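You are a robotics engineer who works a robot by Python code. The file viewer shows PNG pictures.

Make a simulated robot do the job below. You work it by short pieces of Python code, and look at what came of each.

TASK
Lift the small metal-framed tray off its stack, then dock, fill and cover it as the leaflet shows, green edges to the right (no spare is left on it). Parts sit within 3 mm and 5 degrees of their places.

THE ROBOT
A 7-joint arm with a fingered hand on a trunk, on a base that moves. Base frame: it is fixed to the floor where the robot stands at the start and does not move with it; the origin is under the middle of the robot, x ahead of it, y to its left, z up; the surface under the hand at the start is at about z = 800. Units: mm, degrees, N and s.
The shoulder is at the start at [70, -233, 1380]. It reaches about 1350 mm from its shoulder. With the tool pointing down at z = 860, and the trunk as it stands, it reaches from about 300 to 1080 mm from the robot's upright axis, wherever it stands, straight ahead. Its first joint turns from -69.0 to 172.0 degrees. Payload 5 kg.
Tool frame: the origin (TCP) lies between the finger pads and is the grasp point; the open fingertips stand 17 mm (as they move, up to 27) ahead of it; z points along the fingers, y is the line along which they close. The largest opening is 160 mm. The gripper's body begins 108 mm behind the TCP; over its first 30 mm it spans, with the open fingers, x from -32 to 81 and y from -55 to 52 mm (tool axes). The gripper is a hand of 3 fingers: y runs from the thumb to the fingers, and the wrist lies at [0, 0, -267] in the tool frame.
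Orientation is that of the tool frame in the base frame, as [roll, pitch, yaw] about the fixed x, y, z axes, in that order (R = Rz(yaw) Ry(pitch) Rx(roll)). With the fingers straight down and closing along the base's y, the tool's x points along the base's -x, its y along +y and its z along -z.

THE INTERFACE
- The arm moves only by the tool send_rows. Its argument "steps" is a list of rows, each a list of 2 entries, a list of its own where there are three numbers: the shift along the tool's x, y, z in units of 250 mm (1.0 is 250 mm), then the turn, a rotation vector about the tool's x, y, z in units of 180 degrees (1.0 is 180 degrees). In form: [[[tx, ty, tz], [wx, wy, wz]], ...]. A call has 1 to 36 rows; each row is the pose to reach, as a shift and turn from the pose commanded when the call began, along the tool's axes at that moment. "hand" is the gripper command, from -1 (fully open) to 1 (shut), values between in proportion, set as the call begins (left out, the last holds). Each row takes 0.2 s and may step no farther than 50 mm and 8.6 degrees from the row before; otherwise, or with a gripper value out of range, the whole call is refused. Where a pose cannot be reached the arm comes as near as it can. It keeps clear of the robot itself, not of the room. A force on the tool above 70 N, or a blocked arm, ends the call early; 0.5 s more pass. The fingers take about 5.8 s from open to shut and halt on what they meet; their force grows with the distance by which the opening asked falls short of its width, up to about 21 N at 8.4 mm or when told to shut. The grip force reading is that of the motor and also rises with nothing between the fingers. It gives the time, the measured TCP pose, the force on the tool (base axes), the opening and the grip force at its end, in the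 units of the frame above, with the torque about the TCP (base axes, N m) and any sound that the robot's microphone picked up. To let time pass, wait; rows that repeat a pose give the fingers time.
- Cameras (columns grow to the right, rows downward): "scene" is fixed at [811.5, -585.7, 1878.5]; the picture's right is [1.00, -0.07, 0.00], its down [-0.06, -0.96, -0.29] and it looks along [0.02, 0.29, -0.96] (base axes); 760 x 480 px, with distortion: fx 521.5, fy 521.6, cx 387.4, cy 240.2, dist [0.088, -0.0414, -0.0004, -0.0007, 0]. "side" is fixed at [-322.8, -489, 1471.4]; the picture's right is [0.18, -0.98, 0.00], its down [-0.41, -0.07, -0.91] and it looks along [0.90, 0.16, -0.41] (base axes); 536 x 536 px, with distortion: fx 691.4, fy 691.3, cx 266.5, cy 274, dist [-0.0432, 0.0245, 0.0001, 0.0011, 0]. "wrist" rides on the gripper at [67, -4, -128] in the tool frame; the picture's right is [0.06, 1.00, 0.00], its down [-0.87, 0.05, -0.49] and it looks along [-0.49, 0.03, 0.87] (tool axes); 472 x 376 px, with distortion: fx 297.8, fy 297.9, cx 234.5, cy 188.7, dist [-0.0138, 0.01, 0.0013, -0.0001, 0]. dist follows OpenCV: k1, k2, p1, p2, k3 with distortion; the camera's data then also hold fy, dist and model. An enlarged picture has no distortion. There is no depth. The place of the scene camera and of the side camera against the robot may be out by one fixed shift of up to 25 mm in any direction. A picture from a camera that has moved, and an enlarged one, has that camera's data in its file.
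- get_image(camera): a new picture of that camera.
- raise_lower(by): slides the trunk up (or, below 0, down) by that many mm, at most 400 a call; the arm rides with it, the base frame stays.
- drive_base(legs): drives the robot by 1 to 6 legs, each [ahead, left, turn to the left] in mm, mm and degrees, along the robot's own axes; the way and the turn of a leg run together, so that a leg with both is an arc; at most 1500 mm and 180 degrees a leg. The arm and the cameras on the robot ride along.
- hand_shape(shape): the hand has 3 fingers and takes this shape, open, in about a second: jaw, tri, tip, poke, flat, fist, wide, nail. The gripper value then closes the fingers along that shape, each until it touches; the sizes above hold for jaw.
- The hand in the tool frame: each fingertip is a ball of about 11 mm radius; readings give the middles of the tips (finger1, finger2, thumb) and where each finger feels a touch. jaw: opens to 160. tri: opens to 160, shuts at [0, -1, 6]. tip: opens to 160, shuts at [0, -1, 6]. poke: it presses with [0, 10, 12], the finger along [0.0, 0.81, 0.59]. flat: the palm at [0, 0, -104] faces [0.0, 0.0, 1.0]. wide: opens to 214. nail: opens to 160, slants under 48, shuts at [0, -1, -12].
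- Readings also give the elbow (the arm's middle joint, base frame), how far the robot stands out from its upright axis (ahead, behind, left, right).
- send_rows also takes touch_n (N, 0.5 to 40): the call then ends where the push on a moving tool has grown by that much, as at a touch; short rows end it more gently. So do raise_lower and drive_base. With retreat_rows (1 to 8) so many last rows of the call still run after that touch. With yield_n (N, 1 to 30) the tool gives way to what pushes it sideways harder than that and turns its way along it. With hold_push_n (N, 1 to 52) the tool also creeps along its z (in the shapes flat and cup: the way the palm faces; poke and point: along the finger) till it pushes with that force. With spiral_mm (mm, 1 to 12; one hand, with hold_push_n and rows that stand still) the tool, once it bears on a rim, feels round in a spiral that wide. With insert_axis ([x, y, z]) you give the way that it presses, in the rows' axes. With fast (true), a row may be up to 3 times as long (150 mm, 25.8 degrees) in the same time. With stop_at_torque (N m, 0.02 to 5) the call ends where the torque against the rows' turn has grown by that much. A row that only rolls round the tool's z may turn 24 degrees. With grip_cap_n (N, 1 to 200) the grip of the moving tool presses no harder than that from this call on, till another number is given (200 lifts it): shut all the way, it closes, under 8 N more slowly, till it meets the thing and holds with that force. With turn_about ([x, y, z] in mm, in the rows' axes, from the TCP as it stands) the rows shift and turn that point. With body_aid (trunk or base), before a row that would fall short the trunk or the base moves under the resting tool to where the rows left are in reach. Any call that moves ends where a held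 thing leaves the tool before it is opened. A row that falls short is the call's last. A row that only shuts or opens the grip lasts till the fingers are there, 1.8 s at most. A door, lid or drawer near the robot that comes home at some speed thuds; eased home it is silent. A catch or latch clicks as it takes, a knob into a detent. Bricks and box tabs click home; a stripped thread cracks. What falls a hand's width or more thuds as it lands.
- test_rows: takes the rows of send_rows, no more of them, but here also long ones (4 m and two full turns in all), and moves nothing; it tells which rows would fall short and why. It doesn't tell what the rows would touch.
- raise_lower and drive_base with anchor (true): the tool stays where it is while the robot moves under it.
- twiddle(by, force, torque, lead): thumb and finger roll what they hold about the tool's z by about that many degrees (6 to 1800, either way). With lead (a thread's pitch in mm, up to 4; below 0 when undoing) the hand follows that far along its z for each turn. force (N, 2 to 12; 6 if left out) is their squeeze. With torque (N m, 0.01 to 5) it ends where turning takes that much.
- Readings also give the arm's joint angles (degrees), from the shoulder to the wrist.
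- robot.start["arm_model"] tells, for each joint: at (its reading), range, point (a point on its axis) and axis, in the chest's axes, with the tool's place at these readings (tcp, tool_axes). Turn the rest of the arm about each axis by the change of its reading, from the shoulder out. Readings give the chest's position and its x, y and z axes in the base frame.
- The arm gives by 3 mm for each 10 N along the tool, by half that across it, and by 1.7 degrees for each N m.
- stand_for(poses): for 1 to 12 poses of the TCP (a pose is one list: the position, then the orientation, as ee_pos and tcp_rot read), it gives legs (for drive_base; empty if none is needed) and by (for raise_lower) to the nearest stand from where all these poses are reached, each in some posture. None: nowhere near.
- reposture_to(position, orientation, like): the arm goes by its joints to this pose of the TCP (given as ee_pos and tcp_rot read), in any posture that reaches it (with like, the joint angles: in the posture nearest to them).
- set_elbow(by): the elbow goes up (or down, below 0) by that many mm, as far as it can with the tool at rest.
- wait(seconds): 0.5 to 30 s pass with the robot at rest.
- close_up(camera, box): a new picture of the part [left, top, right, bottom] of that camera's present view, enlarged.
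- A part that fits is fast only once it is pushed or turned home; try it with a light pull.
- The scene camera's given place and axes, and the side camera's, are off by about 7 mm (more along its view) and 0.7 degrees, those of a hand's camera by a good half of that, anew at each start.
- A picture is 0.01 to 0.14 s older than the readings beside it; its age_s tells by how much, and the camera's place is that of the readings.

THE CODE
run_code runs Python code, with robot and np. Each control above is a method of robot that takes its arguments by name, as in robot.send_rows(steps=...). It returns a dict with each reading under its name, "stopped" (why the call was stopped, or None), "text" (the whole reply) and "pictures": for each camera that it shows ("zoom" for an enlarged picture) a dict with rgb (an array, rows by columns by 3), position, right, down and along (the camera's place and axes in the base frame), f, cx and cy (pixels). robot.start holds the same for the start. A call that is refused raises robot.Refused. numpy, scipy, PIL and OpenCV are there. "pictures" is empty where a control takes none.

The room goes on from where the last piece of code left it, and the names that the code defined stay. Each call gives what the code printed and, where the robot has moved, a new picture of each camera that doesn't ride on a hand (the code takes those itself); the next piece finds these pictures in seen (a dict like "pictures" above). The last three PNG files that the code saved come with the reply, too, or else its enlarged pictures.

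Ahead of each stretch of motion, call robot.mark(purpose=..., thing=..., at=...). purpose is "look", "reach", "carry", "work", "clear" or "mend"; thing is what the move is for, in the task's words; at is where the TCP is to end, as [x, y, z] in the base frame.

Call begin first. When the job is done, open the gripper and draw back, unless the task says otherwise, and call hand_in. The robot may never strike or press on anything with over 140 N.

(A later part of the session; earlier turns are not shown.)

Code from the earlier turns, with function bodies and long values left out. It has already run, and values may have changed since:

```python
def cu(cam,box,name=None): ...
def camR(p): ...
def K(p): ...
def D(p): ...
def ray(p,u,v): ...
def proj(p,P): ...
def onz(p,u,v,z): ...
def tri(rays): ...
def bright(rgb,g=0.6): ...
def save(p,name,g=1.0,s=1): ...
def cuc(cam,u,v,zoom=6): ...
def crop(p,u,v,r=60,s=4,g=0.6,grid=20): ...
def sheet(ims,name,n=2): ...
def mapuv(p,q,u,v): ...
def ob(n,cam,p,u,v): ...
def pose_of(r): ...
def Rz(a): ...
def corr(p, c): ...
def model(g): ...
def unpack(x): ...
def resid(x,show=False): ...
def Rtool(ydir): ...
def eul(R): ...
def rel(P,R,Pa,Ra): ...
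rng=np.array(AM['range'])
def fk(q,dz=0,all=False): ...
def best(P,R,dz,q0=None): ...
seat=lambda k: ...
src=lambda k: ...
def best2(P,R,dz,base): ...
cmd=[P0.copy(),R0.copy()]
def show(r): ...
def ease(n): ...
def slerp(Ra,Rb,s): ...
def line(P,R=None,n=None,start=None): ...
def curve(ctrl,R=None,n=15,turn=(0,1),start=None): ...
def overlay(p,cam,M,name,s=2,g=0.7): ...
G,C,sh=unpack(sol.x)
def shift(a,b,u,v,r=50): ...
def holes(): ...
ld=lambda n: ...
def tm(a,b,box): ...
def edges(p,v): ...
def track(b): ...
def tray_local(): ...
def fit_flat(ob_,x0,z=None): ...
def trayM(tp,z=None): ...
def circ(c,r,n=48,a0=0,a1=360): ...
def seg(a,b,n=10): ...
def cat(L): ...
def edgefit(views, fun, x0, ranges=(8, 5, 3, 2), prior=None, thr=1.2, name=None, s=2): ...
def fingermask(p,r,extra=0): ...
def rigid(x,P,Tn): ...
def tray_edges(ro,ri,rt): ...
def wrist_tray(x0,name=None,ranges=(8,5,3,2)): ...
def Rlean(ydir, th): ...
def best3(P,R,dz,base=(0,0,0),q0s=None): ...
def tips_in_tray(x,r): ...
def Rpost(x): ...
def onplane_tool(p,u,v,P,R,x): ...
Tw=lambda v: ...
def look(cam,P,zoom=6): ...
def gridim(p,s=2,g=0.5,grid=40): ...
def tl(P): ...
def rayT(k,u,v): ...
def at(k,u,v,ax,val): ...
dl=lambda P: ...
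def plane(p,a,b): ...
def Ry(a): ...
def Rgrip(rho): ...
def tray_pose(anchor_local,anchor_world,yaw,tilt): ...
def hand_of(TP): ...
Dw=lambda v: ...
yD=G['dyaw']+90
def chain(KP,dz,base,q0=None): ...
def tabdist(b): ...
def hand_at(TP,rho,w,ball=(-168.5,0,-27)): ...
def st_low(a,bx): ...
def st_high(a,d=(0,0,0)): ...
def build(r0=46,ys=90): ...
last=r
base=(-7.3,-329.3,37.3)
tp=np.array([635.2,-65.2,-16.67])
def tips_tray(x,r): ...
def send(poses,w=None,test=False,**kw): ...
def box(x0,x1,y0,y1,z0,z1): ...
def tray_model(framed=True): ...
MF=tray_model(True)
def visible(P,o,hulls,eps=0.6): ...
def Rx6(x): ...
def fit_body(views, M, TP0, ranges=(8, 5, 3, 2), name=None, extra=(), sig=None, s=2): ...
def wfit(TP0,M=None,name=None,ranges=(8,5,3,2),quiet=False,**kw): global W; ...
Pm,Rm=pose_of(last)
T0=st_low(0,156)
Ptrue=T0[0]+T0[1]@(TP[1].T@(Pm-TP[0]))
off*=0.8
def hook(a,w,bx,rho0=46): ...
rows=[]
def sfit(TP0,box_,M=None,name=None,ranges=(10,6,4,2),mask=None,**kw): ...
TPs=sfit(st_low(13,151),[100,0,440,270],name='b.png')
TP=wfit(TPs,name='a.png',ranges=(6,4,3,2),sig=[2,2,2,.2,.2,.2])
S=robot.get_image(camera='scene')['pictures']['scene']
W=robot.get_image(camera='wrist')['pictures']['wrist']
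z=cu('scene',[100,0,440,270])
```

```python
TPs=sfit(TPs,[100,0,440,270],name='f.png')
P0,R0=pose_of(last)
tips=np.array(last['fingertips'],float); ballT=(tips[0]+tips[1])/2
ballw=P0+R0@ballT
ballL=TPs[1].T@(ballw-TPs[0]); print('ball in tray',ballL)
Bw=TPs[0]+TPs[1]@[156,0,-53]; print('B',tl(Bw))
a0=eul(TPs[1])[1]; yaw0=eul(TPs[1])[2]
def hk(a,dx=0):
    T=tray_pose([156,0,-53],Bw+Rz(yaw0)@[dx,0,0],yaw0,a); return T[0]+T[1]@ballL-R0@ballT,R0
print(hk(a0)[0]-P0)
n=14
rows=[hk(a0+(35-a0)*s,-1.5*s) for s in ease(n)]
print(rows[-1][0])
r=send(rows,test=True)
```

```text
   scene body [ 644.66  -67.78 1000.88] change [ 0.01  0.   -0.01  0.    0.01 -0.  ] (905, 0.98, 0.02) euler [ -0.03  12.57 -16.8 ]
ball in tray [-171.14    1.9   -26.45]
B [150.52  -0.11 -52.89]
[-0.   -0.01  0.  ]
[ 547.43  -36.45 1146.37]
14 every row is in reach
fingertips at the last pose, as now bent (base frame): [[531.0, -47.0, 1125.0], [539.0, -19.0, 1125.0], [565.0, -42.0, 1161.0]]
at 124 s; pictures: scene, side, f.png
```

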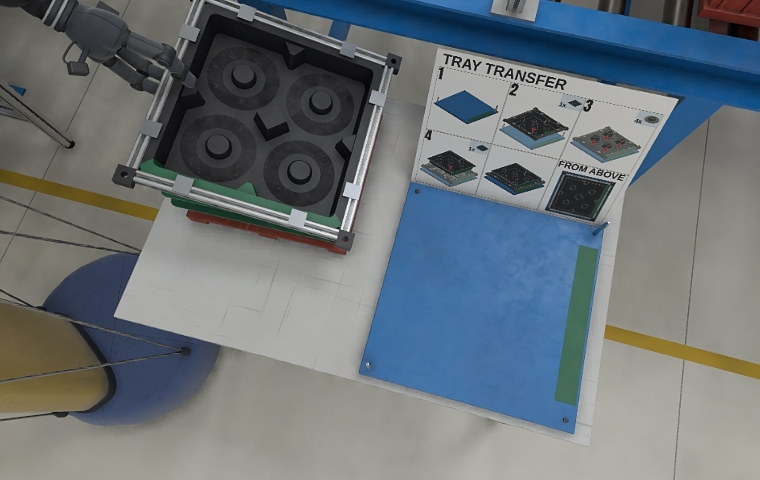

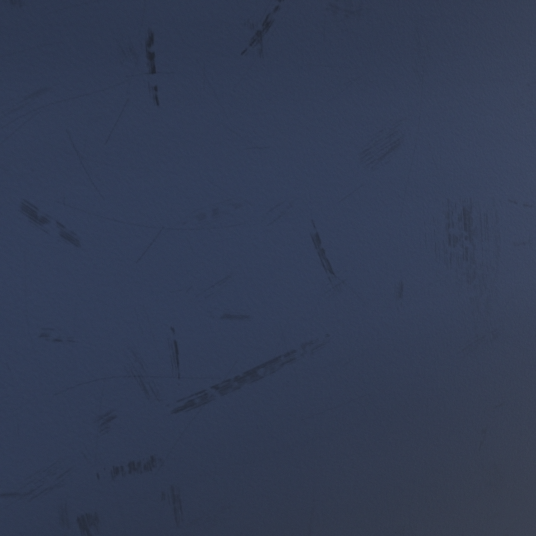

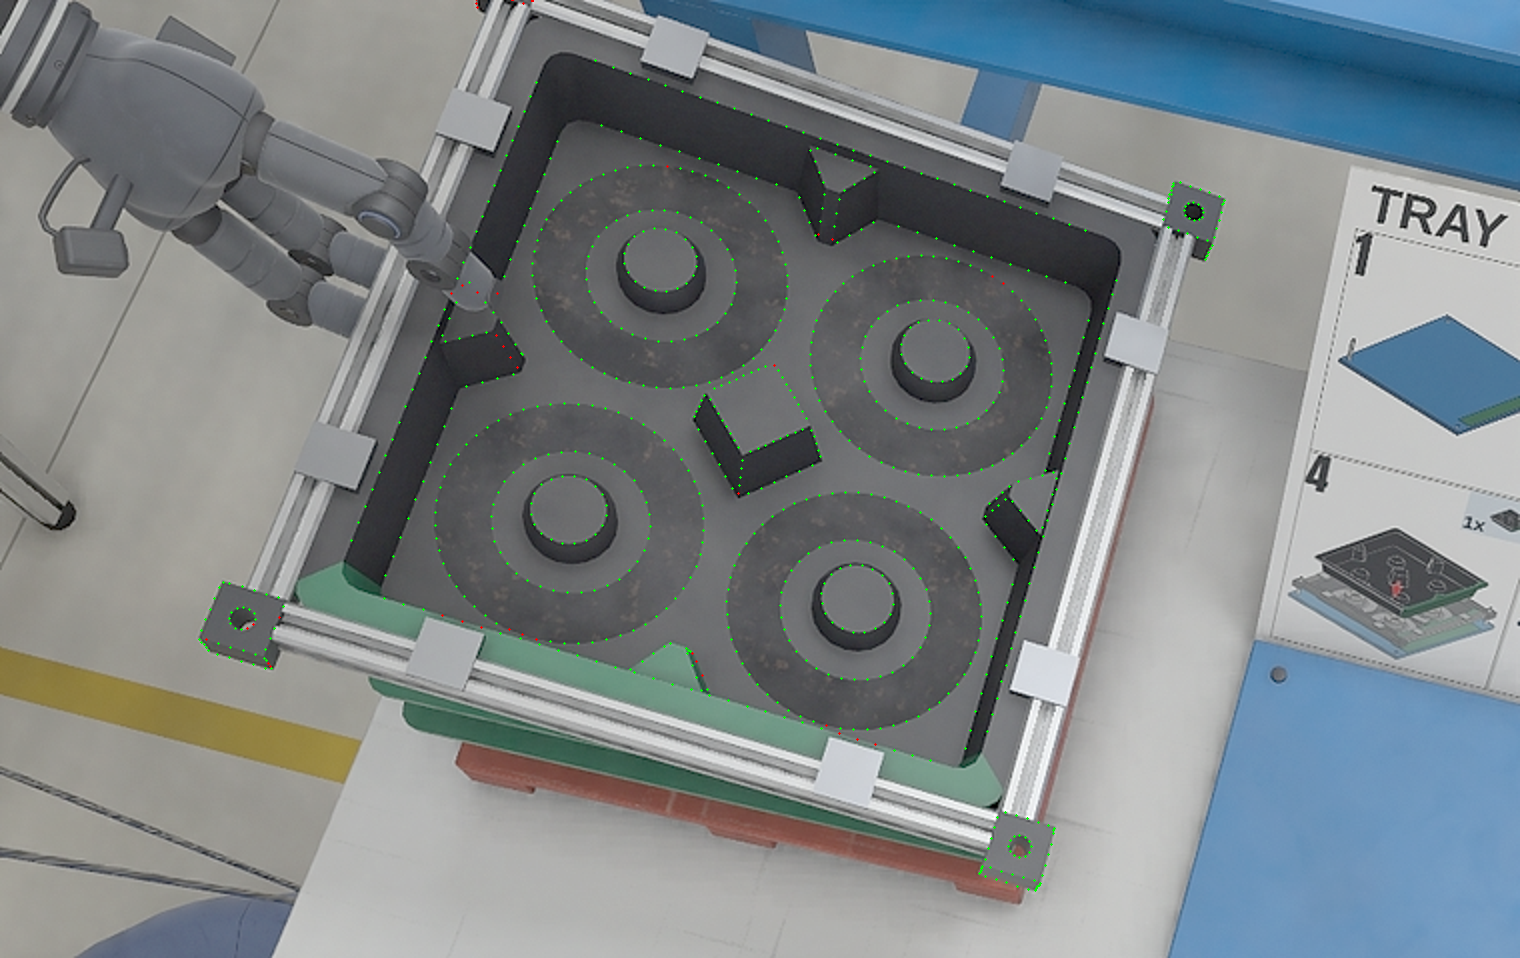

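```python
robot.mark(purpose='carry',thing='small metal-framed tray',at=[float(x) for x in rows[-1][0]])
r=send(rows)
print(r['touch'])
P,R=pose_of(last)
# guess tilt from the hand
aa=np.linspace(10,40,301); ag=aa[np.argmin([np.linalg.norm(hk(a)[0]-P) for a in aa])]; print('tilt guess',ag)
TPs=sfit(tray_pose([156,0,-53],Bw,yaw0,ag),[100,0,440,270],name='f.png')
tips_tray(np.r_[TPs[0],eul(TPs[1])],last); print('B',tl(TPs[0]+TPs[1]@[156,0,-53]))
W=robot.get_image(camera='wrist')['pictures']['wrist']; save(W,'w.png',1.0,2)
```

```text
t 127.3 stop None | pos [ 547.6  -37.9 1145.7] rot [-133.6, 0.1, -106.9] ydir 162.99 | F [-0.6, -0.2, -5.2] M [-0.02, 0.02, -0.02] | w 23.4 gf 0.1
   cmd [ 547.43  -36.45 1146.37] tips [[14.9, 22.4, 6.4], [-15.3, 22.0, 6.4], [-0.4, -24.7, 5.6]] q [117.5, -12.3, -137.5, 124.9, -78.4, -3.1, 90.8] chest z 1531.9
    {'touch': [[13.9, 17.6, 11.2], [-14.9, 16.5, 1.2], None], "joints allow a turn about the tool's z of": [80.0, -180.0]}
[[13.9, 17.6, 11.2], [-14.9, 16.5, 1.2], None]
tilt guess 34.8
   scene body [ 687.45  -81.3  1048.53] change [ 1.76 -1.1   0.79  0.08  0.53  0.33] (894, 0.96, 0.04) euler [ -0.09  35.33 -16.53]
   tips in tray [[-172.6, -12.9, -28.6], [-172.4, 17.3, -28.0], [-166.6, 2.0, 18.2]] touch [[-167.2, -12.0, -24.5], [-176.8, 16.8, -21.8]] rho 81.7 tool x [-0.   -1.   -0.01]
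B [151.29  -0.28 -53.02]
at 127 s; pictures: scene, side, f.png, w.png
```

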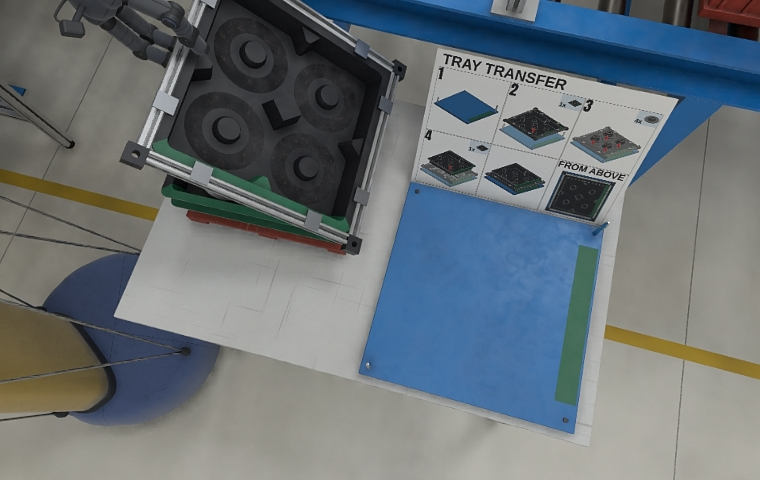

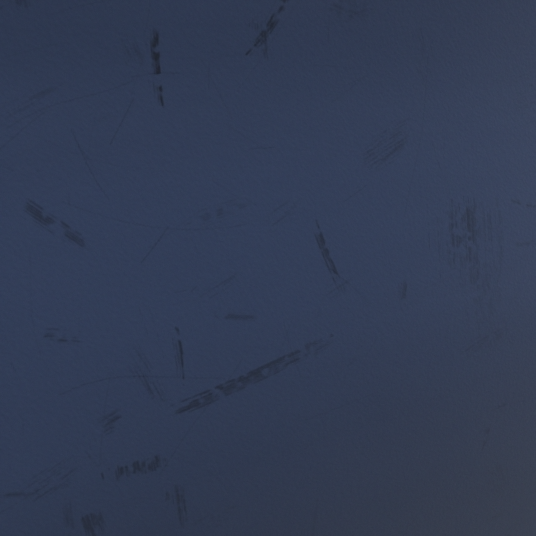

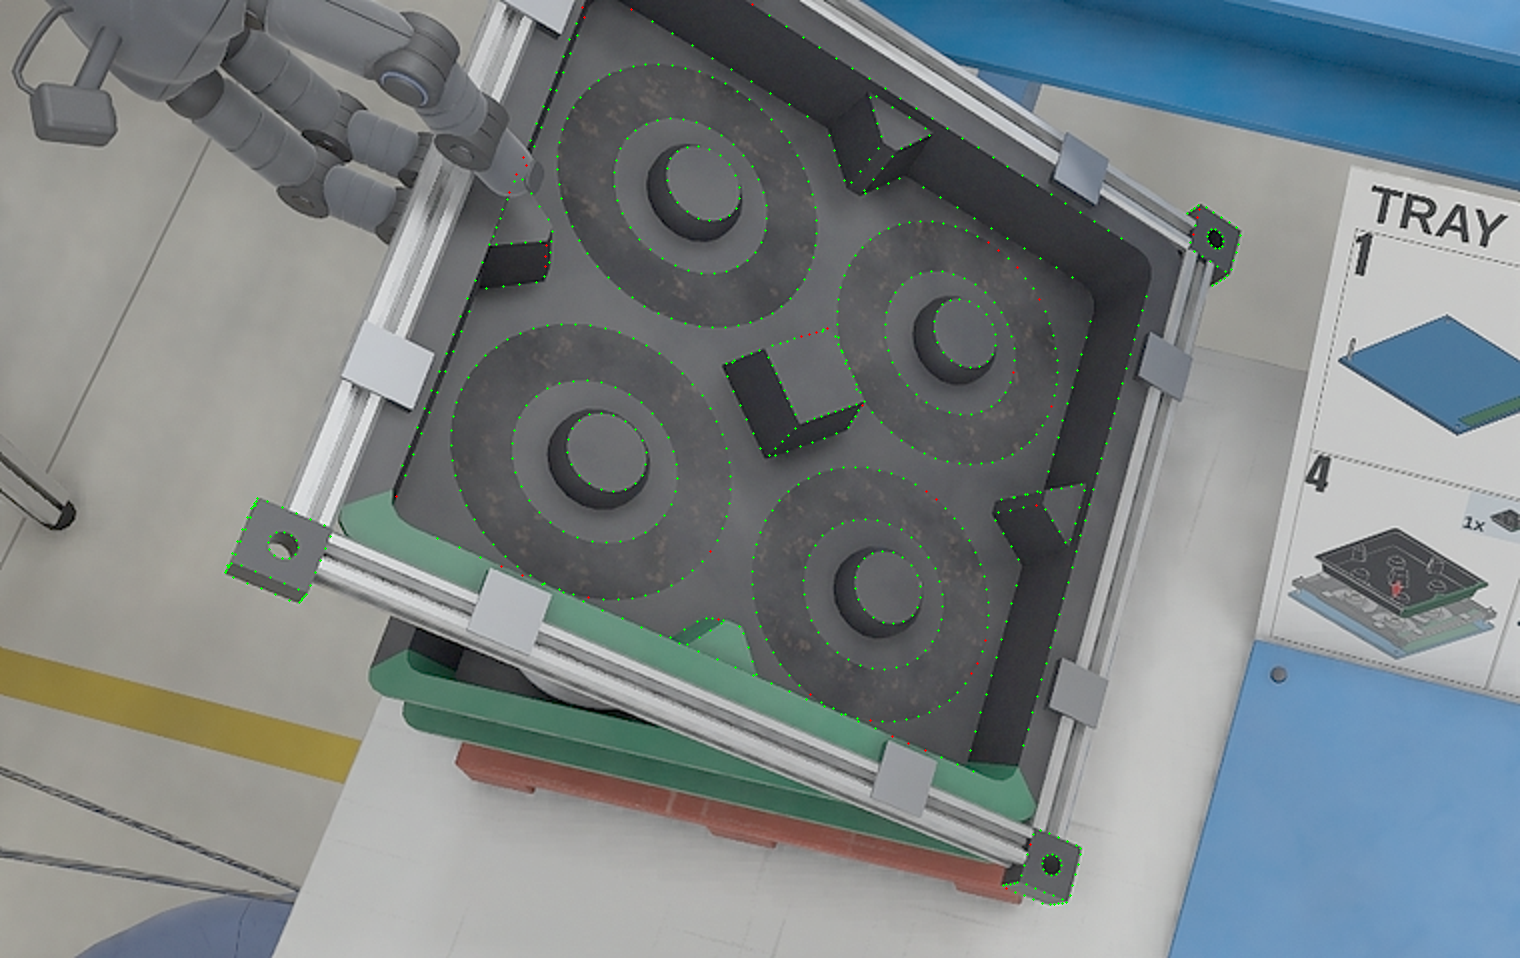

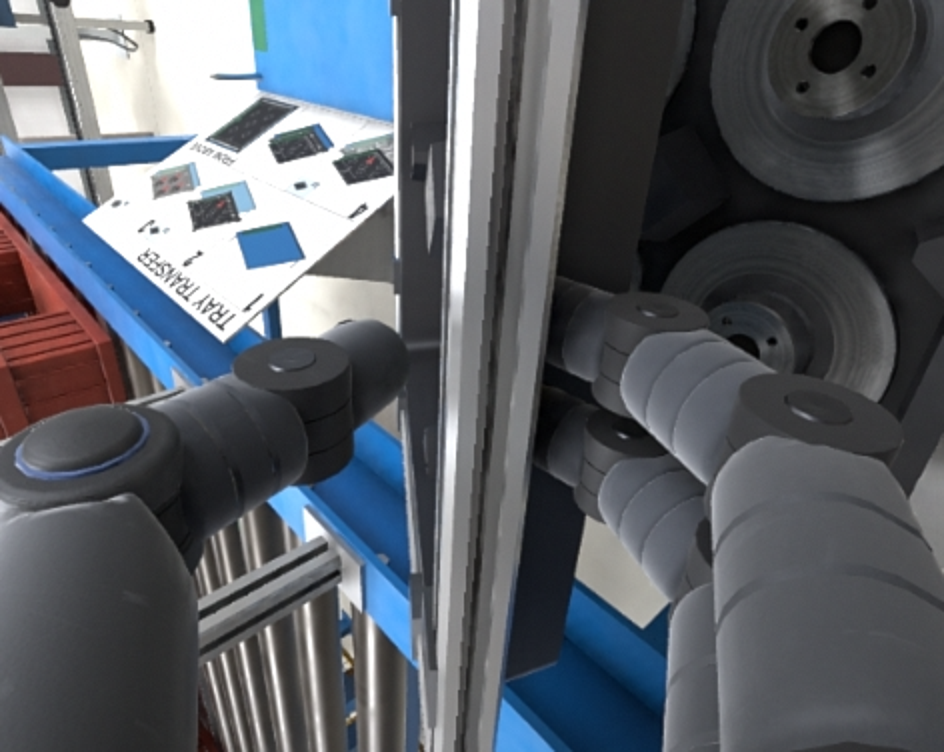

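```python
r=send([tuple(cmd)]*3,w=0)
TPs=sfit(TPs,[100,0,440,270],name='f.png')
tips_tray(np.r_[TPs[0],eul(TPs[1])],last); print('B',tl(TPs[0]+TPs[1]@[156,0,-53]))
W=robot.get_image(camera='wrist')['pictures']['wrist']; save(W,'w.png',1.0,2)
```

```text
t 129.7 stop None | pos [ 547.2  -38.  1146. ] rot [-134.0, 0.2, -106.8] ydir 162.99 | F [1.8, -0.5, -2.2] M [0.09, 0.19, 0.03] | w 13.3 gf 20.8
   cmd [ 547.43  -36.45 1146.37] tips [[14.7, 24.4, 7.3], [-14.6, 24.1, 7.6], [-0.1, -9.6, 3.3]] q [117.7, -12.0, -137.3, 125.1, -78.3, -3.2, 90.7] chest z 1531.3
    {'mean force': [-0.77, 0.19, -2.14], 'touch': [[14.2, 19.8, 8.6], [-15.7, 20.0, 8.9], [0.5, -2.6, -2.2]], "joints allow a turn about the tool's z of": [80.0, -180.0]}
   scene body [ 686.    -80.88 1047.86] change [-1.46  0.42 -0.67 -0.11 -0.4  -0.05] (901, 0.97, 0.02) euler [ -0.08  34.92 -16.57]
   tips in tray [[-171.9, -13.0, -28.0], [-171.6, 16.3, -27.6], [-170.5, 1.6, 6.3]] touch [[-169.9, -12.5, -23.7], [-169.6, 17.4, -23.7], [-177.0, 1.0, 0.2]] rho 80.9 tool x [-0.   -1.   -0.01]
B [150.73  -0.35 -52.99]
at 130 s; pictures: scene, side, f.png, w.png
```

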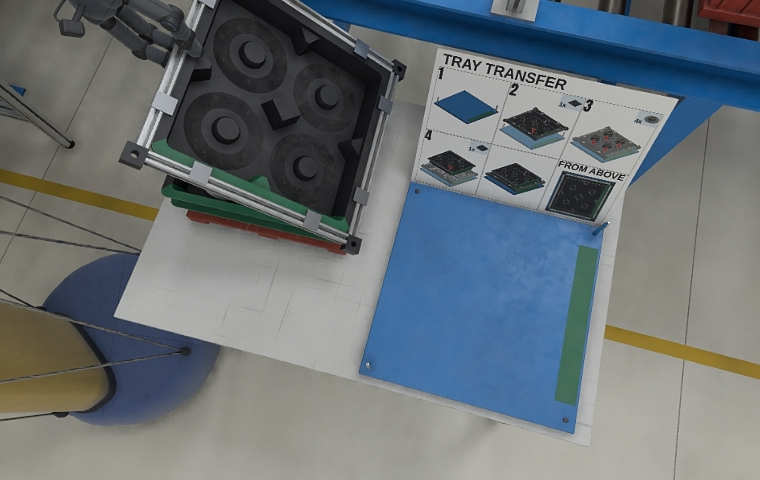

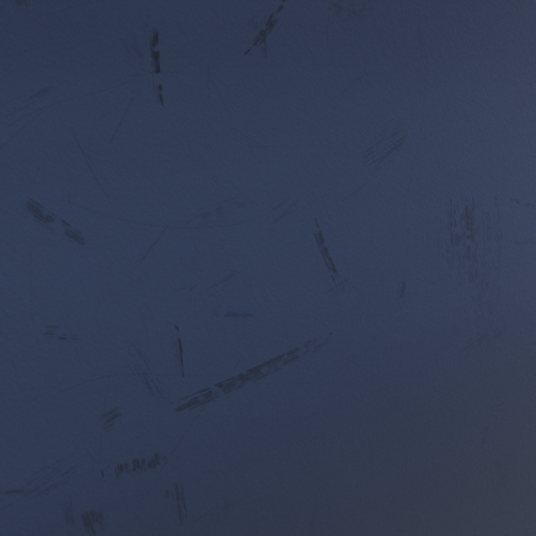

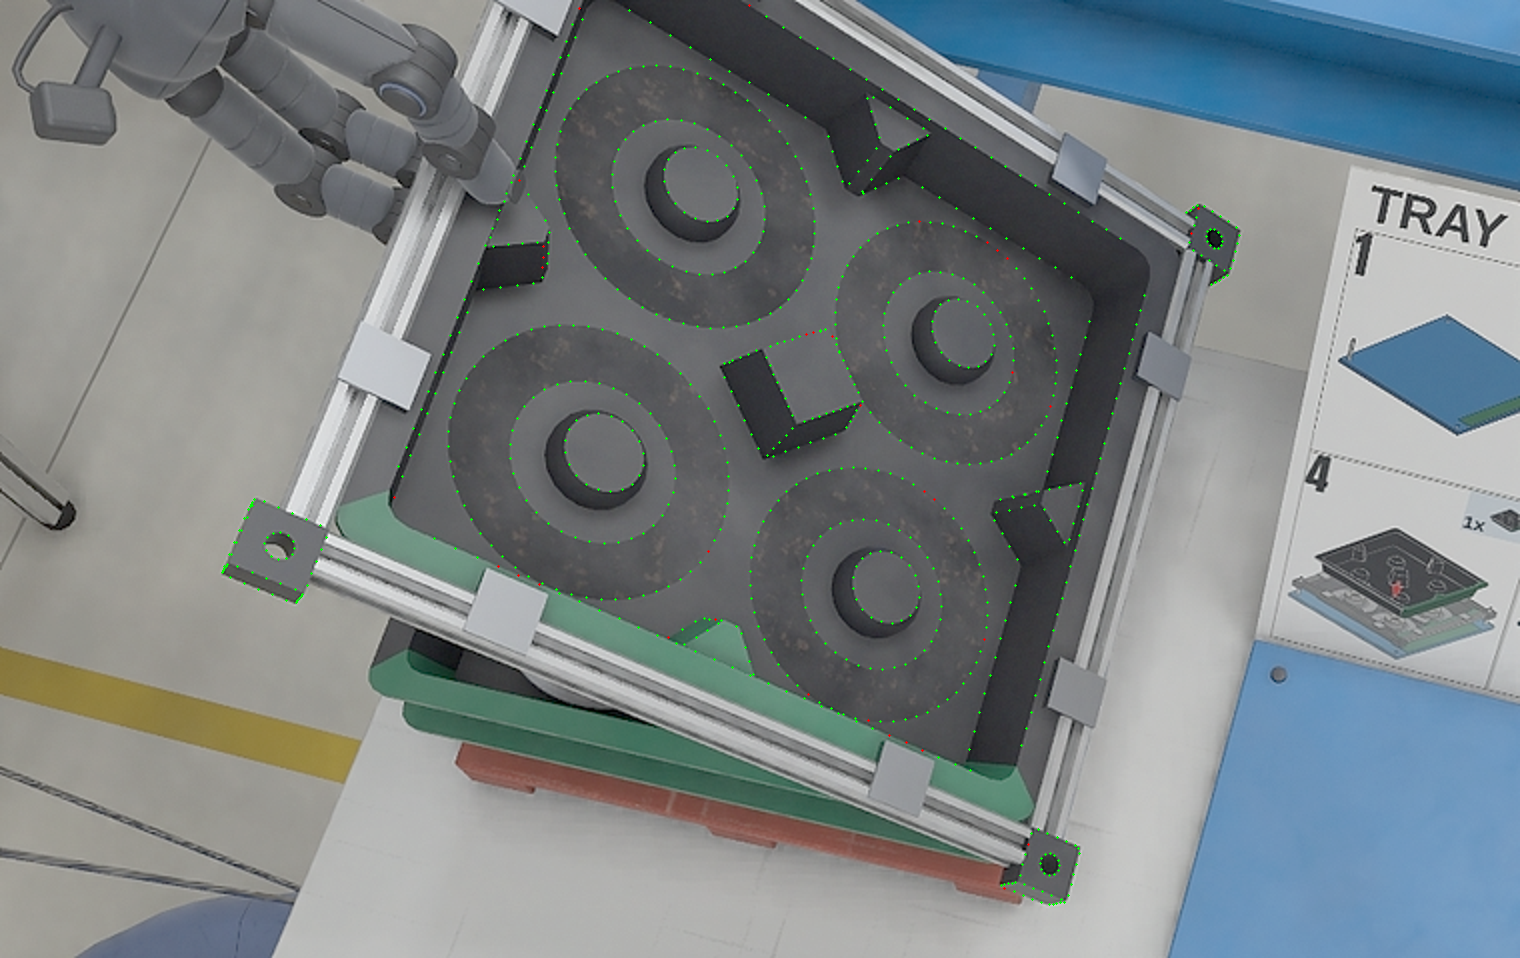

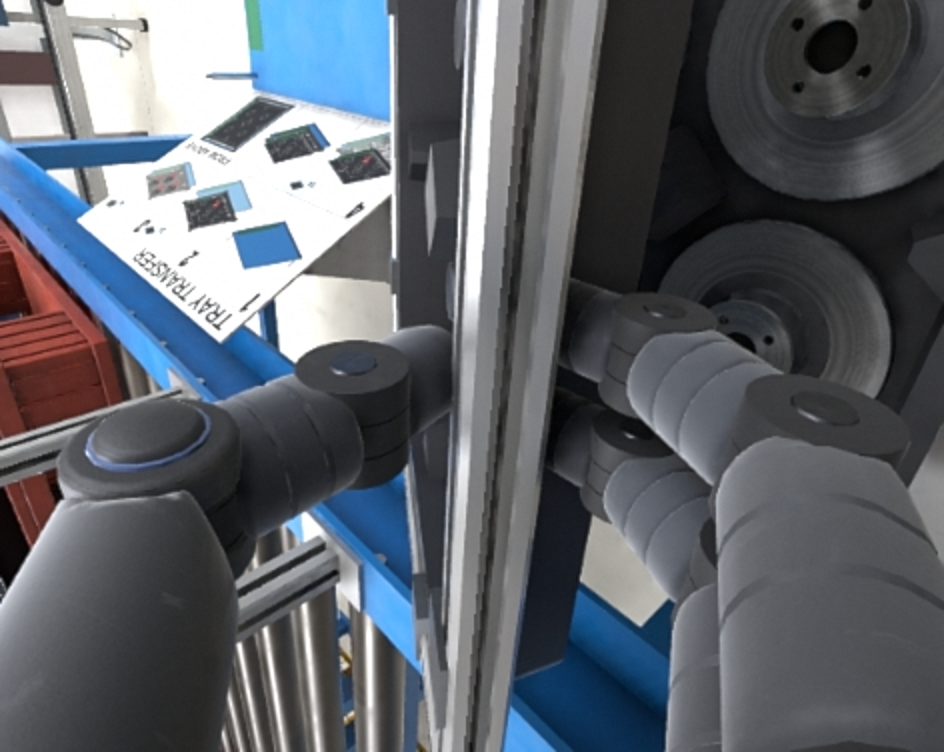

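```python
HP=TPs[1].T@(cmd[0]-TPs[0]); HR=TPs[1].T@cmd[1]
print(HP, np.array(eul(HR)))
def hand(TP): return TP[0]+TP[1]@HP, TP[1]@HR
def tray_of(P,R): Rt=R@HR.T; return P-Rt@HP,Rt
TPa=(TPs[0].copy(),TPs[1].copy()); aA=eul(TPa[1])[1]
def up_path(a):
    # blend from the measured pose into the swing about the lower tray's flange edge
    T1=st_high(a); T0=tray_pose([156,0,-53],TPa[0]+TPa[1]@[156,0,-53],eul(TPa[1])[2],a)
    s=np.clip((a-aA)/(39.0-aA),0,1); s=1-(1-s)**1.5
    return T0[0]*(1-s)+T1[0]*s, slerp(T0[1],T1[1],s)
angs=[35.15,35.6,36.3,37.3,38.6,40.3,42.5,45,48,51,54,57,60,62.5,64.2,65]
rows=[hand(up_path(a)) for a in angs]
for a,(p,R) in zip(angs,rows):
    T=up_path(a); print(a,p,tl(T[0]+T[1]@[156,0,-53]), T[1].T@(Tw([179,0,-45.3])-T[0]))
send(rows+[hand(st_high(a)) for a in (70,75,80,85,90,93)],test=True)
```

```text
[-175.68    3.08   -2.52] [-98.98   0.29 -90.13]
35.15 [ 547.18  -36.37 1147.11] [149.54  -0.32 -53.2 ] [175.54   0.28 -29.58]
35.6 [ 546.79  -36.13 1148.68] [147.27  -0.27 -53.53] [177.01   0.23 -27.84]
36.3 [ 546.45  -35.84 1151.34] [143.98  -0.19 -53.79] [179.2    0.16 -25.43]
37.3 [ 546.62  -35.67 1155.52] [139.92  -0.09 -53.71] [181.99   0.08 -22.63]
38.6 [ 548.41  -36.02 1161.47] [136.21  -0.01 -53.  ] [184.64   0.01 -20.29]
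40.3 [ 554.88  -37.93 1169.4 ] [135.54   0.   -51.71] [185.  -0. -20.]
42.5 [ 564.13  -40.7  1179.34] [135.32  -0.   -50.04] [185.  -0. -20.]
45 [ 575.08  -43.98 1190.18] [135.16   0.   -48.13] [185.  -0. -20.]
48 [ 588.81  -48.09 1202.52] [135.07  -0.   -45.83] [185.   0. -20.]
51 [ 603.13  -52.38 1214.09] [135.1   -0.   -43.53] [185.   0. -20.]
54 [ 618.02  -56.84 1224.86] [135.26   0.   -41.24] [185.  -0. -20.]
57 [ 633.42  -61.45 1234.8 ] [135.53  -0.   -38.95] [185.   0. -20.]
60 [ 649.31  -66.21 1243.88] [135.92  -0.   -36.69] [185.   0. -20.]
62.5 [ 662.87  -70.27 1250.78] [136.34  -0.   -34.81] [185.  -0. -20.]
64.2 [ 672.26  -73.08 1255.12] [136.67  -0.   -33.55] [185.  -0. -20.]
65 [ 676.72  -74.42 1257.06] [136.84  -0.   -32.96] [185.   0. -20.]
22 every row is in reach
fingertips at the last pose, as now bent (base frame): [[812.0, -132.0, 1282.0], [821.0, -104.0, 1282.0], [848.0, -128.0, 1279.0]]
at 130 s; pictures: scene, side
```

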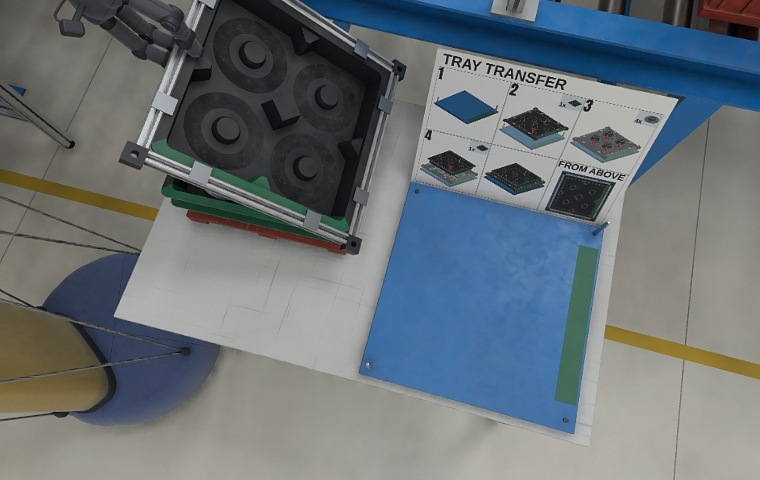

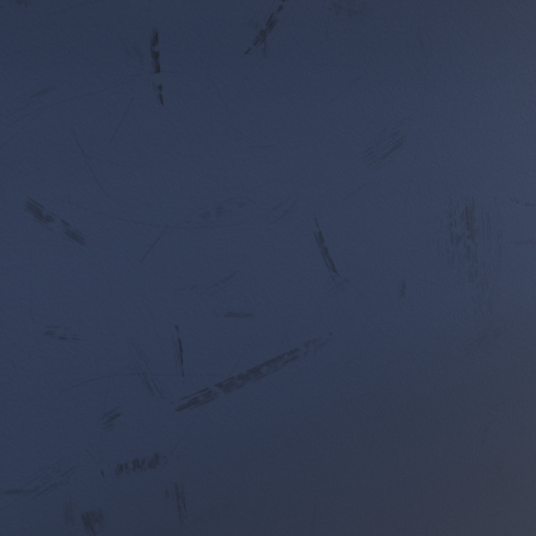

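```python
def up2(a):
    T=up_path(a); k=4*np.clip((np.sin(np.radians(a))-np.sin(np.radians(aA)))/(1-np.sin(np.radians(aA))),0,1)
    return T[0]-T[1][:,0]*k,T[1]
rows=[hand(up2(a)) for a in angs]
robot.mark(purpose='carry',thing='small metal-framed tray',at=[float(x) for x in rows[-1][0]])
r=send(rows)
Tg=tray_of(*pose_of(last))
TPs=sfit(Tg,[150,0,490,270],name='f.png')
tips_tray(np.r_[TPs[0],eul(TPs[1])],last); print('flange edge in tray',TPs[1].T@(Tw([179,0,-45.3])-TPs[0]), last['elbow'])
W=robot.get_image(camera='wrist')['pictures']['wrist']; save(W,'w.png',1.0,2)
```

```text
t 133.4 stop None | pos [ 673.5  -75.3 1262.7] rot [-163.8, -0.1, -107.0] ydir 163.03 | F [1.0, -0.7, -11.8] M [0.09, -0.01, 0.01] | w 12.3 gf 21.0
   cmd [ 675.45  -74.04 1259.89] tips [[15.1, 23.0, 6.6], [-14.9, 22.9, 6.5], [-0.4, -9.4, 3.9]] q [129.0, 26.9, -132.2, 122.0, -67.1, 7.7, 49.7] chest z 1532.6
    {'touch': [[15.3, 18.1, 3.5], [-16.3, 18.9, 5.8], [-0.8, -1.9, -1.9]], "joints allow a turn about the tool's z of": [120.0, -220.0]}
   scene body [ 746.35  -98.8  1104.07] change [ 0.05  1.83 -0.72  0.46  0.26  0.02] (642, 0.91, 0.21) euler [  0.62  65.2  -16.1 ]
   tips in tray [[-173.1, -12.7, -26.7], [-173.0, 17.3, -26.5], [-170.8, 2.7, 5.8]] touch [[-175.5, -12.9, -21.4], [-173.0, 18.7, -22.5], [-177.7, 3.2, -0.8]] rho 81.4 tool x [-0.01 -1.   -0.  ]
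flange edge in tray [190.94  -0.53 -18.94] [664.2, -395.4, 1837.6]
at 133 s; pictures: scene, side, f.png, w.png
```

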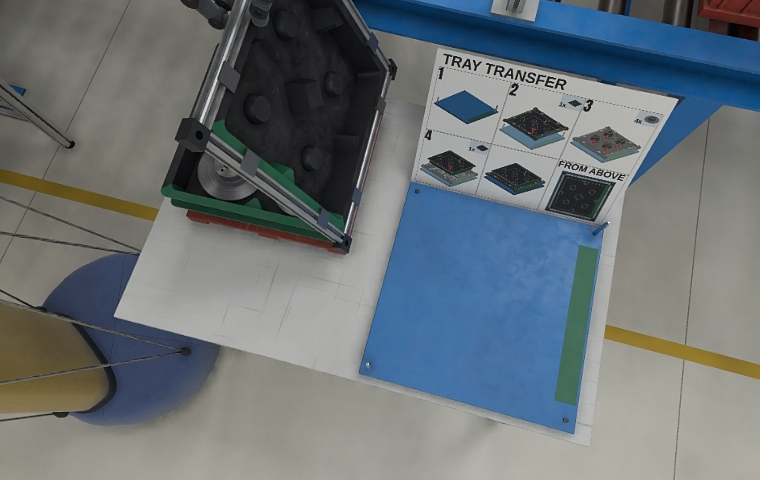

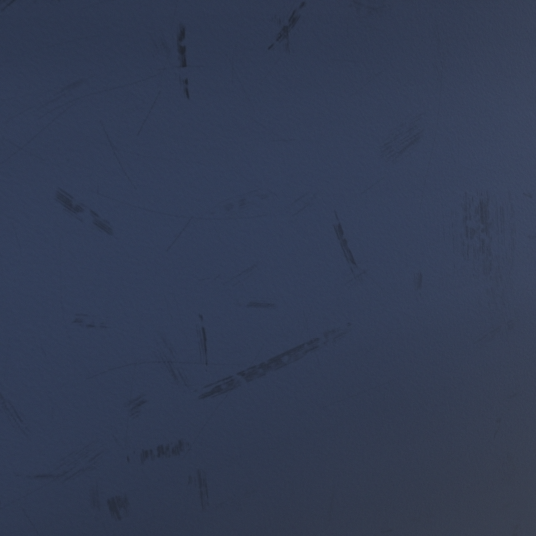

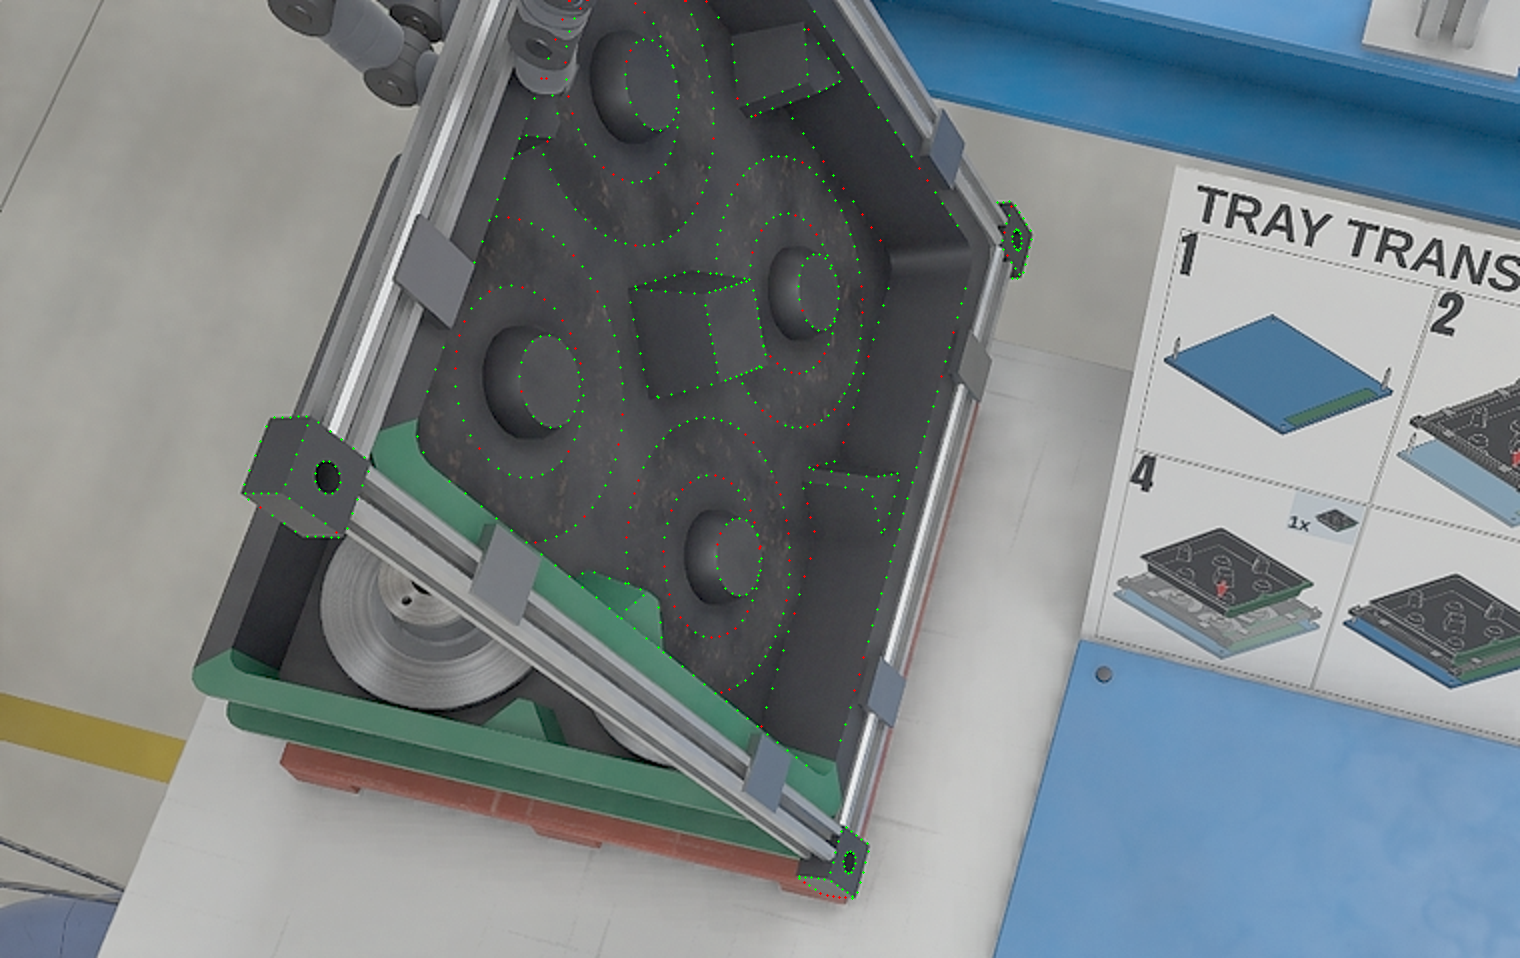

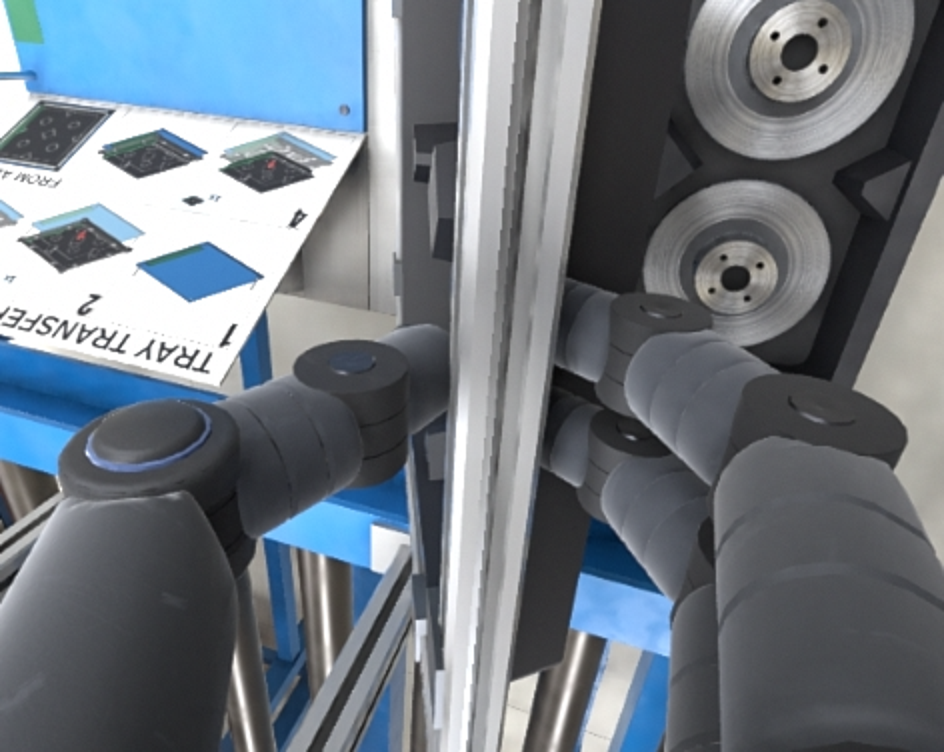

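```python
from scipy.interpolate import BSpline
Pm,Rm=pose_of(last)
print('meas grip',TPs[1].T@(Pm-TPs[0]),np.array(eul(TPs[1].T@Rm)))
HP=np.array([-176.3,3.0,-2.9])
def boxpts(lo,hi,st=6):
    g=[np.linspace(lo[i],hi[i],max(2,int((hi[i]-lo[i])/st)+1)) for i in range(3)]
    X=np.array(np.meshgrid(*g)).reshape(3,-1).T
    on=np.any((np.abs(X-lo)<1e-6)|(np.abs(X-hi)<1e-6),axis=1); return X[on]
TPTS=[boxpts(np.array([-160,-160,-53.]),np.array([160,160,-4.]),10)]
for k in range(4):
    Q=Rz(90*k)
    TPTS+=[boxpts(np.array([176.5,176.5,-20]),np.array([206.5,206.5,0]),3)@Q.T,boxpts(np.array([176.5,-176.5,-20]),np.array([196.5,176.5,2]),4)@Q.T]
TPTS=np.vstack(TPTS); print(len(TPTS))
def dbox(X,lo,hi): return np.linalg.norm(np.maximum(0,np.maximum(np.array(lo)-X,X-np.array(hi))),axis=1).min()
def clear(TP,pts=None):
    X=(TPTS if pts is None else pts)@TP[1].T+TP[0]
    Xs=(X-Tw([0,0,0]))@Rz(tp[2]); Xd=(X-Dw([0,0,0]))@Rz(G['dyaw'])
    u=np.array([150,257.]); u/=np.linalg.norm(u); q=Xd[:,1:]-[210,-5]
    Xl=np.c_[Xd[:,0],q@u,q@[u[1],-u[0]]]
    pin=lambda s:np.hypot(np.maximum(0,np.hypot(Xd[:,0]-s*191.6,Xd[:,1]-s*191.6)-5),np.maximum(0,Xd[:,2]-72)).min()
    return np.array([dbox(Xs,[-180,-180,-170],[180,180,-45.3]),dbox(Xl,[-212,0,-2],[212,300,6]),pin(1),pin(-1),Xd[:,2].min()]).round(1)
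def spl(ctrl,k=3):
    c=np.array(ctrl,float); k=min(k,len(c)-1); return BSpline(np.r_[[0]*k,np.linspace(0,1,len(c)-k+1),[1]*k],c,k)
A_=[206.5,0,-20]
T92=st_high(92,(4,0,0)); a0_=dl(T92[0]+T92[1]@A_); print(a0_)
ys=140; xs=29
sp=spl([np.r_[a0_,0],[-275,185,96,0],[-235,115,102,10],[-140,80,102,40],[-20,110,75,80],[xs,ys,45,yD-tp[2]],[xs,ys,18,yD-tp[2]]])
def carry(u):
    v=sp(u); return tray_pose(A_,Dw(v[:3]),tp[2]+v[3],92)
for u in np.linspace(0,1,21): print(round(u,2),sp(u),clear(carry(u)),hand(carry(u))[0])
rowsA=[hand(st_high(a)) for a in (70,76,82,88,92)]; rowsB=[hand(carry(u)) for u in np.linspace(0,1,21)[1:]]
send(rowsA+rowsB,test=True)
```

```text
meas grip [-176.09    2.35   -2.96] [-98.59   0.16 -90.47]
11578
[-306.59  197.07  901.3 ]
0.0 [-306.59  197.07  901.3     0.  ] [790.9 650.5 961.5 852.  900.6] [ 839.82 -123.34 2096.  ]
0.05 [-288.89  187.36  508.64    0.58] [399.  260.7 635.6 472.3 507.9] [ 853.66 -137.8  1703.34]
0.1 [-273.13  173.79  271.1     2.24] [163.3  55.4 484.6 256.6 270.4] [ 864.53 -154.73 1465.8 ]
0.15 [-258.48  158.05  149.81    4.86] [ 50.9  40.  432.5 163.  149.1] [ 873.71 -172.88 1344.51]
0.2 [-244.11  141.79  105.9     8.32] [ 33.3  32.5 412.7 130.5 105.2] [ 882.43 -190.97 1300.6 ]
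0.25 [-229.17  126.67  100.5    12.5 ] [ 33.1  29.9 398.4 117.1  99.8] [ 891.92 -207.78 1295.2 ]
0.3 [-212.98  114.06  101.2    17.29] [ 32.2  30.  382.6 117.8 100.5] [ 903.18 -222.26 1295.9 ]
0.35 [-195.47  104.21  101.39   22.65] [ 31.3  31.8 363.6 132.7 100.7] [ 916.29 -234.26 1296.09]
0.4 [-176.73   97.09  100.93   28.52] [ 30.8  34.8 340.9 159.2 100.2] [ 931.08 -243.85 1295.63]
0.45 [-156.82   92.64   99.68   34.87] [ 31.1  38.4 314.  183.4  99. ] [ 947.41 -251.13 1294.39]
0.5 [-135.83   90.83   97.5    41.67] [ 32.8  42.  282.5 210.9  96.8] [ 965.12 -256.18 1292.2 ]
0.55 [-113.93   91.57   94.27   48.82] [ 36.6  46.7 246.6 241.6  93.6] [ 984.01 -259.17 1288.97]
0.6 [-91.6   94.5   90.04  56.07] [ 43.1  51.7 208.4 267.   89.3] [1003.58 -260.46 1284.74]
0.65 [-69.41  99.23  84.86  63.12] [ 52.5  56.7 170.4 285.3  84.2] [1023.32 -260.41 1279.57]
0.7 [-47.93 105.37  78.83  69.68] [ 64.7  61.3 133.9 296.1  78.1] [1042.75 -259.3  1273.53]
0.75 [-27.75 112.5   72.    75.45] [ 78.8  64.9 101.3 300.6  71.3] [1061.45 -257.36 1266.7 ]
0.8 [ -9.46 120.16  64.37  80.17] [ 93.7  67.4  73.3 301.1  63.7] [1078.9  -254.81 1259.07]
0.85 [  6.16 127.58  55.58  83.82] [107.7  67.7  51.3 299.6  54.9] [1094.21 -252.01 1250.29]
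0.9 [ 18.31 133.92  45.22  86.41] [119.2  65.   35.9 299.6  44.5] [1106.41 -249.4  1239.92]
0.95 [ 26.19 138.34  32.83  87.95] [127.   59.8  26.7 300.6  32.1] [1114.48 -247.47 1227.53]
1.0 [ 29.   140.    18.    88.46] [129.8  52.8  23.6 301.3  17.3] [1117.4  -246.71 1212.7 ]
25 would fall short: row 6, 7 (row 6: joint 3, 5 at its end (1 is at the shoulder); short by 105.0 mm and 0.0 degrees; another posture of the arm reaches the last pose; with body_aid the robot looks for a place from which the rows are in reach)
fingertips at the last pose, as now bent (base frame): [[1121.0, -276.0, 1213.0], [1093.0, -266.0, 1214.0], [1117.0, -241.0, 1210.0]]
at 133 s; pictures: scene, side
```

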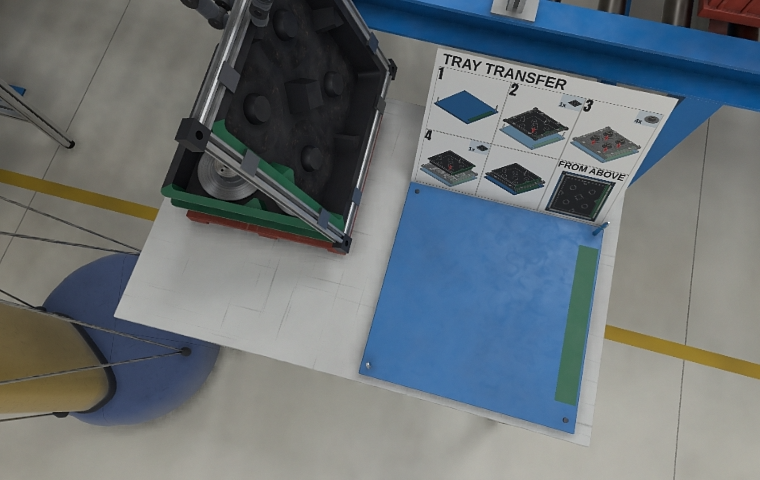

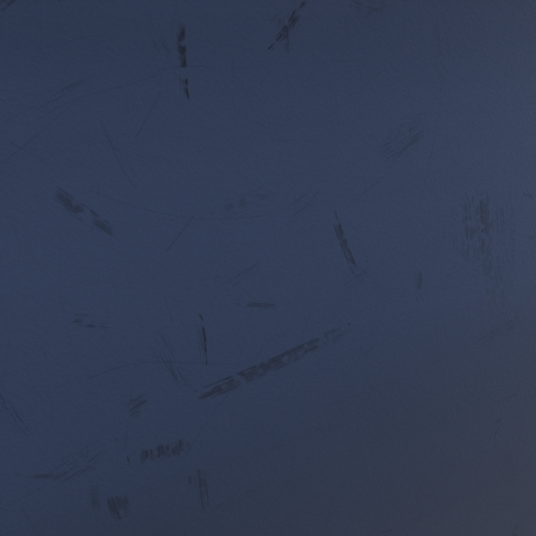

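```python
dL=lambda P: Rz(-G['dyaw'])@(np.array(P)-Dw([0,0,0]))
a0_=dL(T92[0]+T92[1]@A_); print(a0_)
sp=spl([np.r_[a0_,0],[-275,185,98,0],[-235,110,102,10],[-140,80,102,40],[-20,110,75,80],[xs,ys,45,yD-tp[2]],[xs,ys,18,yD-tp[2]]])
for u in np.linspace(0,1,21): print(round(u,2),sp(u),clear(carry(u)),hand(carry(u))[0])
rowsA=[hand(st_high(a)) for a in (70,76,82,88,92)]; rowsB=[hand(carry(u)) for u in np.linspace(0,1,16)[1:]]
rowsC=[hand(tray_pose(A_,Dw([xs,ys,0]),yD,a)) for a in (92,80,70,60,50,40,33.2)]+[hand(tray_pose([156,0,-53],Dw([xs,y,0]),yD,a)) for a,y in ((28,95),(20,110))]
send(rowsA+rowsB+rowsC,test=True)
print(rng, base)
```

```text
[-306.59  197.07   88.57]
0.0 [-306.59  197.07   88.57    0.  ] [  2.2  72.  471.2 199.1  87.9] [ 839.82 -123.34 1283.27]
0.05 [-288.89  187.09   93.39    0.58] [ 17.8  55.8 454.  182.7  92.7] [ 853.57 -138.05 1288.09]
0.1 [-273.13  172.89   96.73    2.24] [ 27.   45.2 438.9 163.6  96. ] [ 864.25 -155.59 1291.43]
0.15 [-258.48  156.34   98.91    4.86] [ 31.7  36.9 425.4 144.3  98.2] [ 873.18 -174.5  1293.61]
0.2 [-244.11  139.34  100.23    8.32] [ 33.3  32.3 412.6 126.8  99.5] [ 881.66 -193.31 1294.93]
0.25 [-229.17  123.75  101.     12.5 ] [ 33.   30.7 399.2 114.4 100.3] [ 891.01 -210.55 1295.7 ]
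0.3 [-212.98  111.12  101.45   17.29] [ 32.1  31.  383.5 115.3 100.8] [ 902.26 -225.05 1296.15]
0.35 [-195.47  101.61  101.5    22.65] [ 31.2  32.8 364.7 130.7 100.8] [ 915.48 -236.73 1296.2 ]
0.4 [-176.73   95.04  100.96   28.52] [ 30.7  35.7 342.  157.8 100.3] [ 930.44 -245.8  1295.67]
0.45 [-156.82   91.23   99.69   34.87] [ 31.   39.1 314.8 182.4  99. ] [ 946.97 -252.47 1294.39]
0.5 [-135.83   90.     97.5    41.67] [ 32.8  42.5 283.  210.3  96.8] [ 964.86 -256.97 1292.2 ]
0.55 [-113.93   91.14   94.27   48.82] [ 36.6  47.  247.  241.3  93.6] [ 983.88 -259.57 1288.97]
0.6 [-91.6   94.32  90.04  56.07] [ 43.1  51.8 208.6 266.9  89.3] [1003.53 -260.63 1284.74]
0.65 [-69.41  99.18  84.86  63.12] [ 52.5  56.7 170.5 285.3  84.2] [1023.3  -260.46 1279.57]
0.7 [-47.93 105.36  78.83  69.68] [ 64.7  61.3 133.9 296.1  78.1] [1042.75 -259.31 1273.53]
0.75 [-27.75 112.5   72.    75.45] [ 78.8  64.9 101.3 300.6  71.3] [1061.45 -257.36 1266.7 ]
0.8 [ -9.46 120.16  64.37  80.17] [ 93.7  67.4  73.3 301.1  63.7] [1078.9  -254.81 1259.07]
0.85 [  6.16 127.58  55.58  83.82] [107.7  67.7  51.3 299.6  54.9] [1094.21 -252.01 1250.29]
0.9 [ 18.31 133.92  45.22  86.41] [119.2  65.   35.9 299.6  44.5] [1106.41 -249.4  1239.92]
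0.95 [ 26.19 138.34  32.83  87.95] [127.   59.8  26.7 300.6  32.1] [1114.48 -247.47 1227.53]
1.0 [ 29.   140.    18.    88.46] [129.8  52.8  23.6 301.3  17.3] [1117.4  -246.71 1212.7 ]
29 every row is in reach
fingertips at the last pose, as now bent (base frame): [[1016.0, -595.0, 952.0], [988.0, -586.0, 952.0], [1006.0, -578.0, 981.0]]
[[ -66.  170.]
 [ -23.  147.]
 [-147.  147.]
 [   2.  144.]
 [ -84.   84.]
 [-115.  115.]
 [-172.  172.]] (-7.3, -329.3, 37.3)
at 133 s; pictures: scene, side
```

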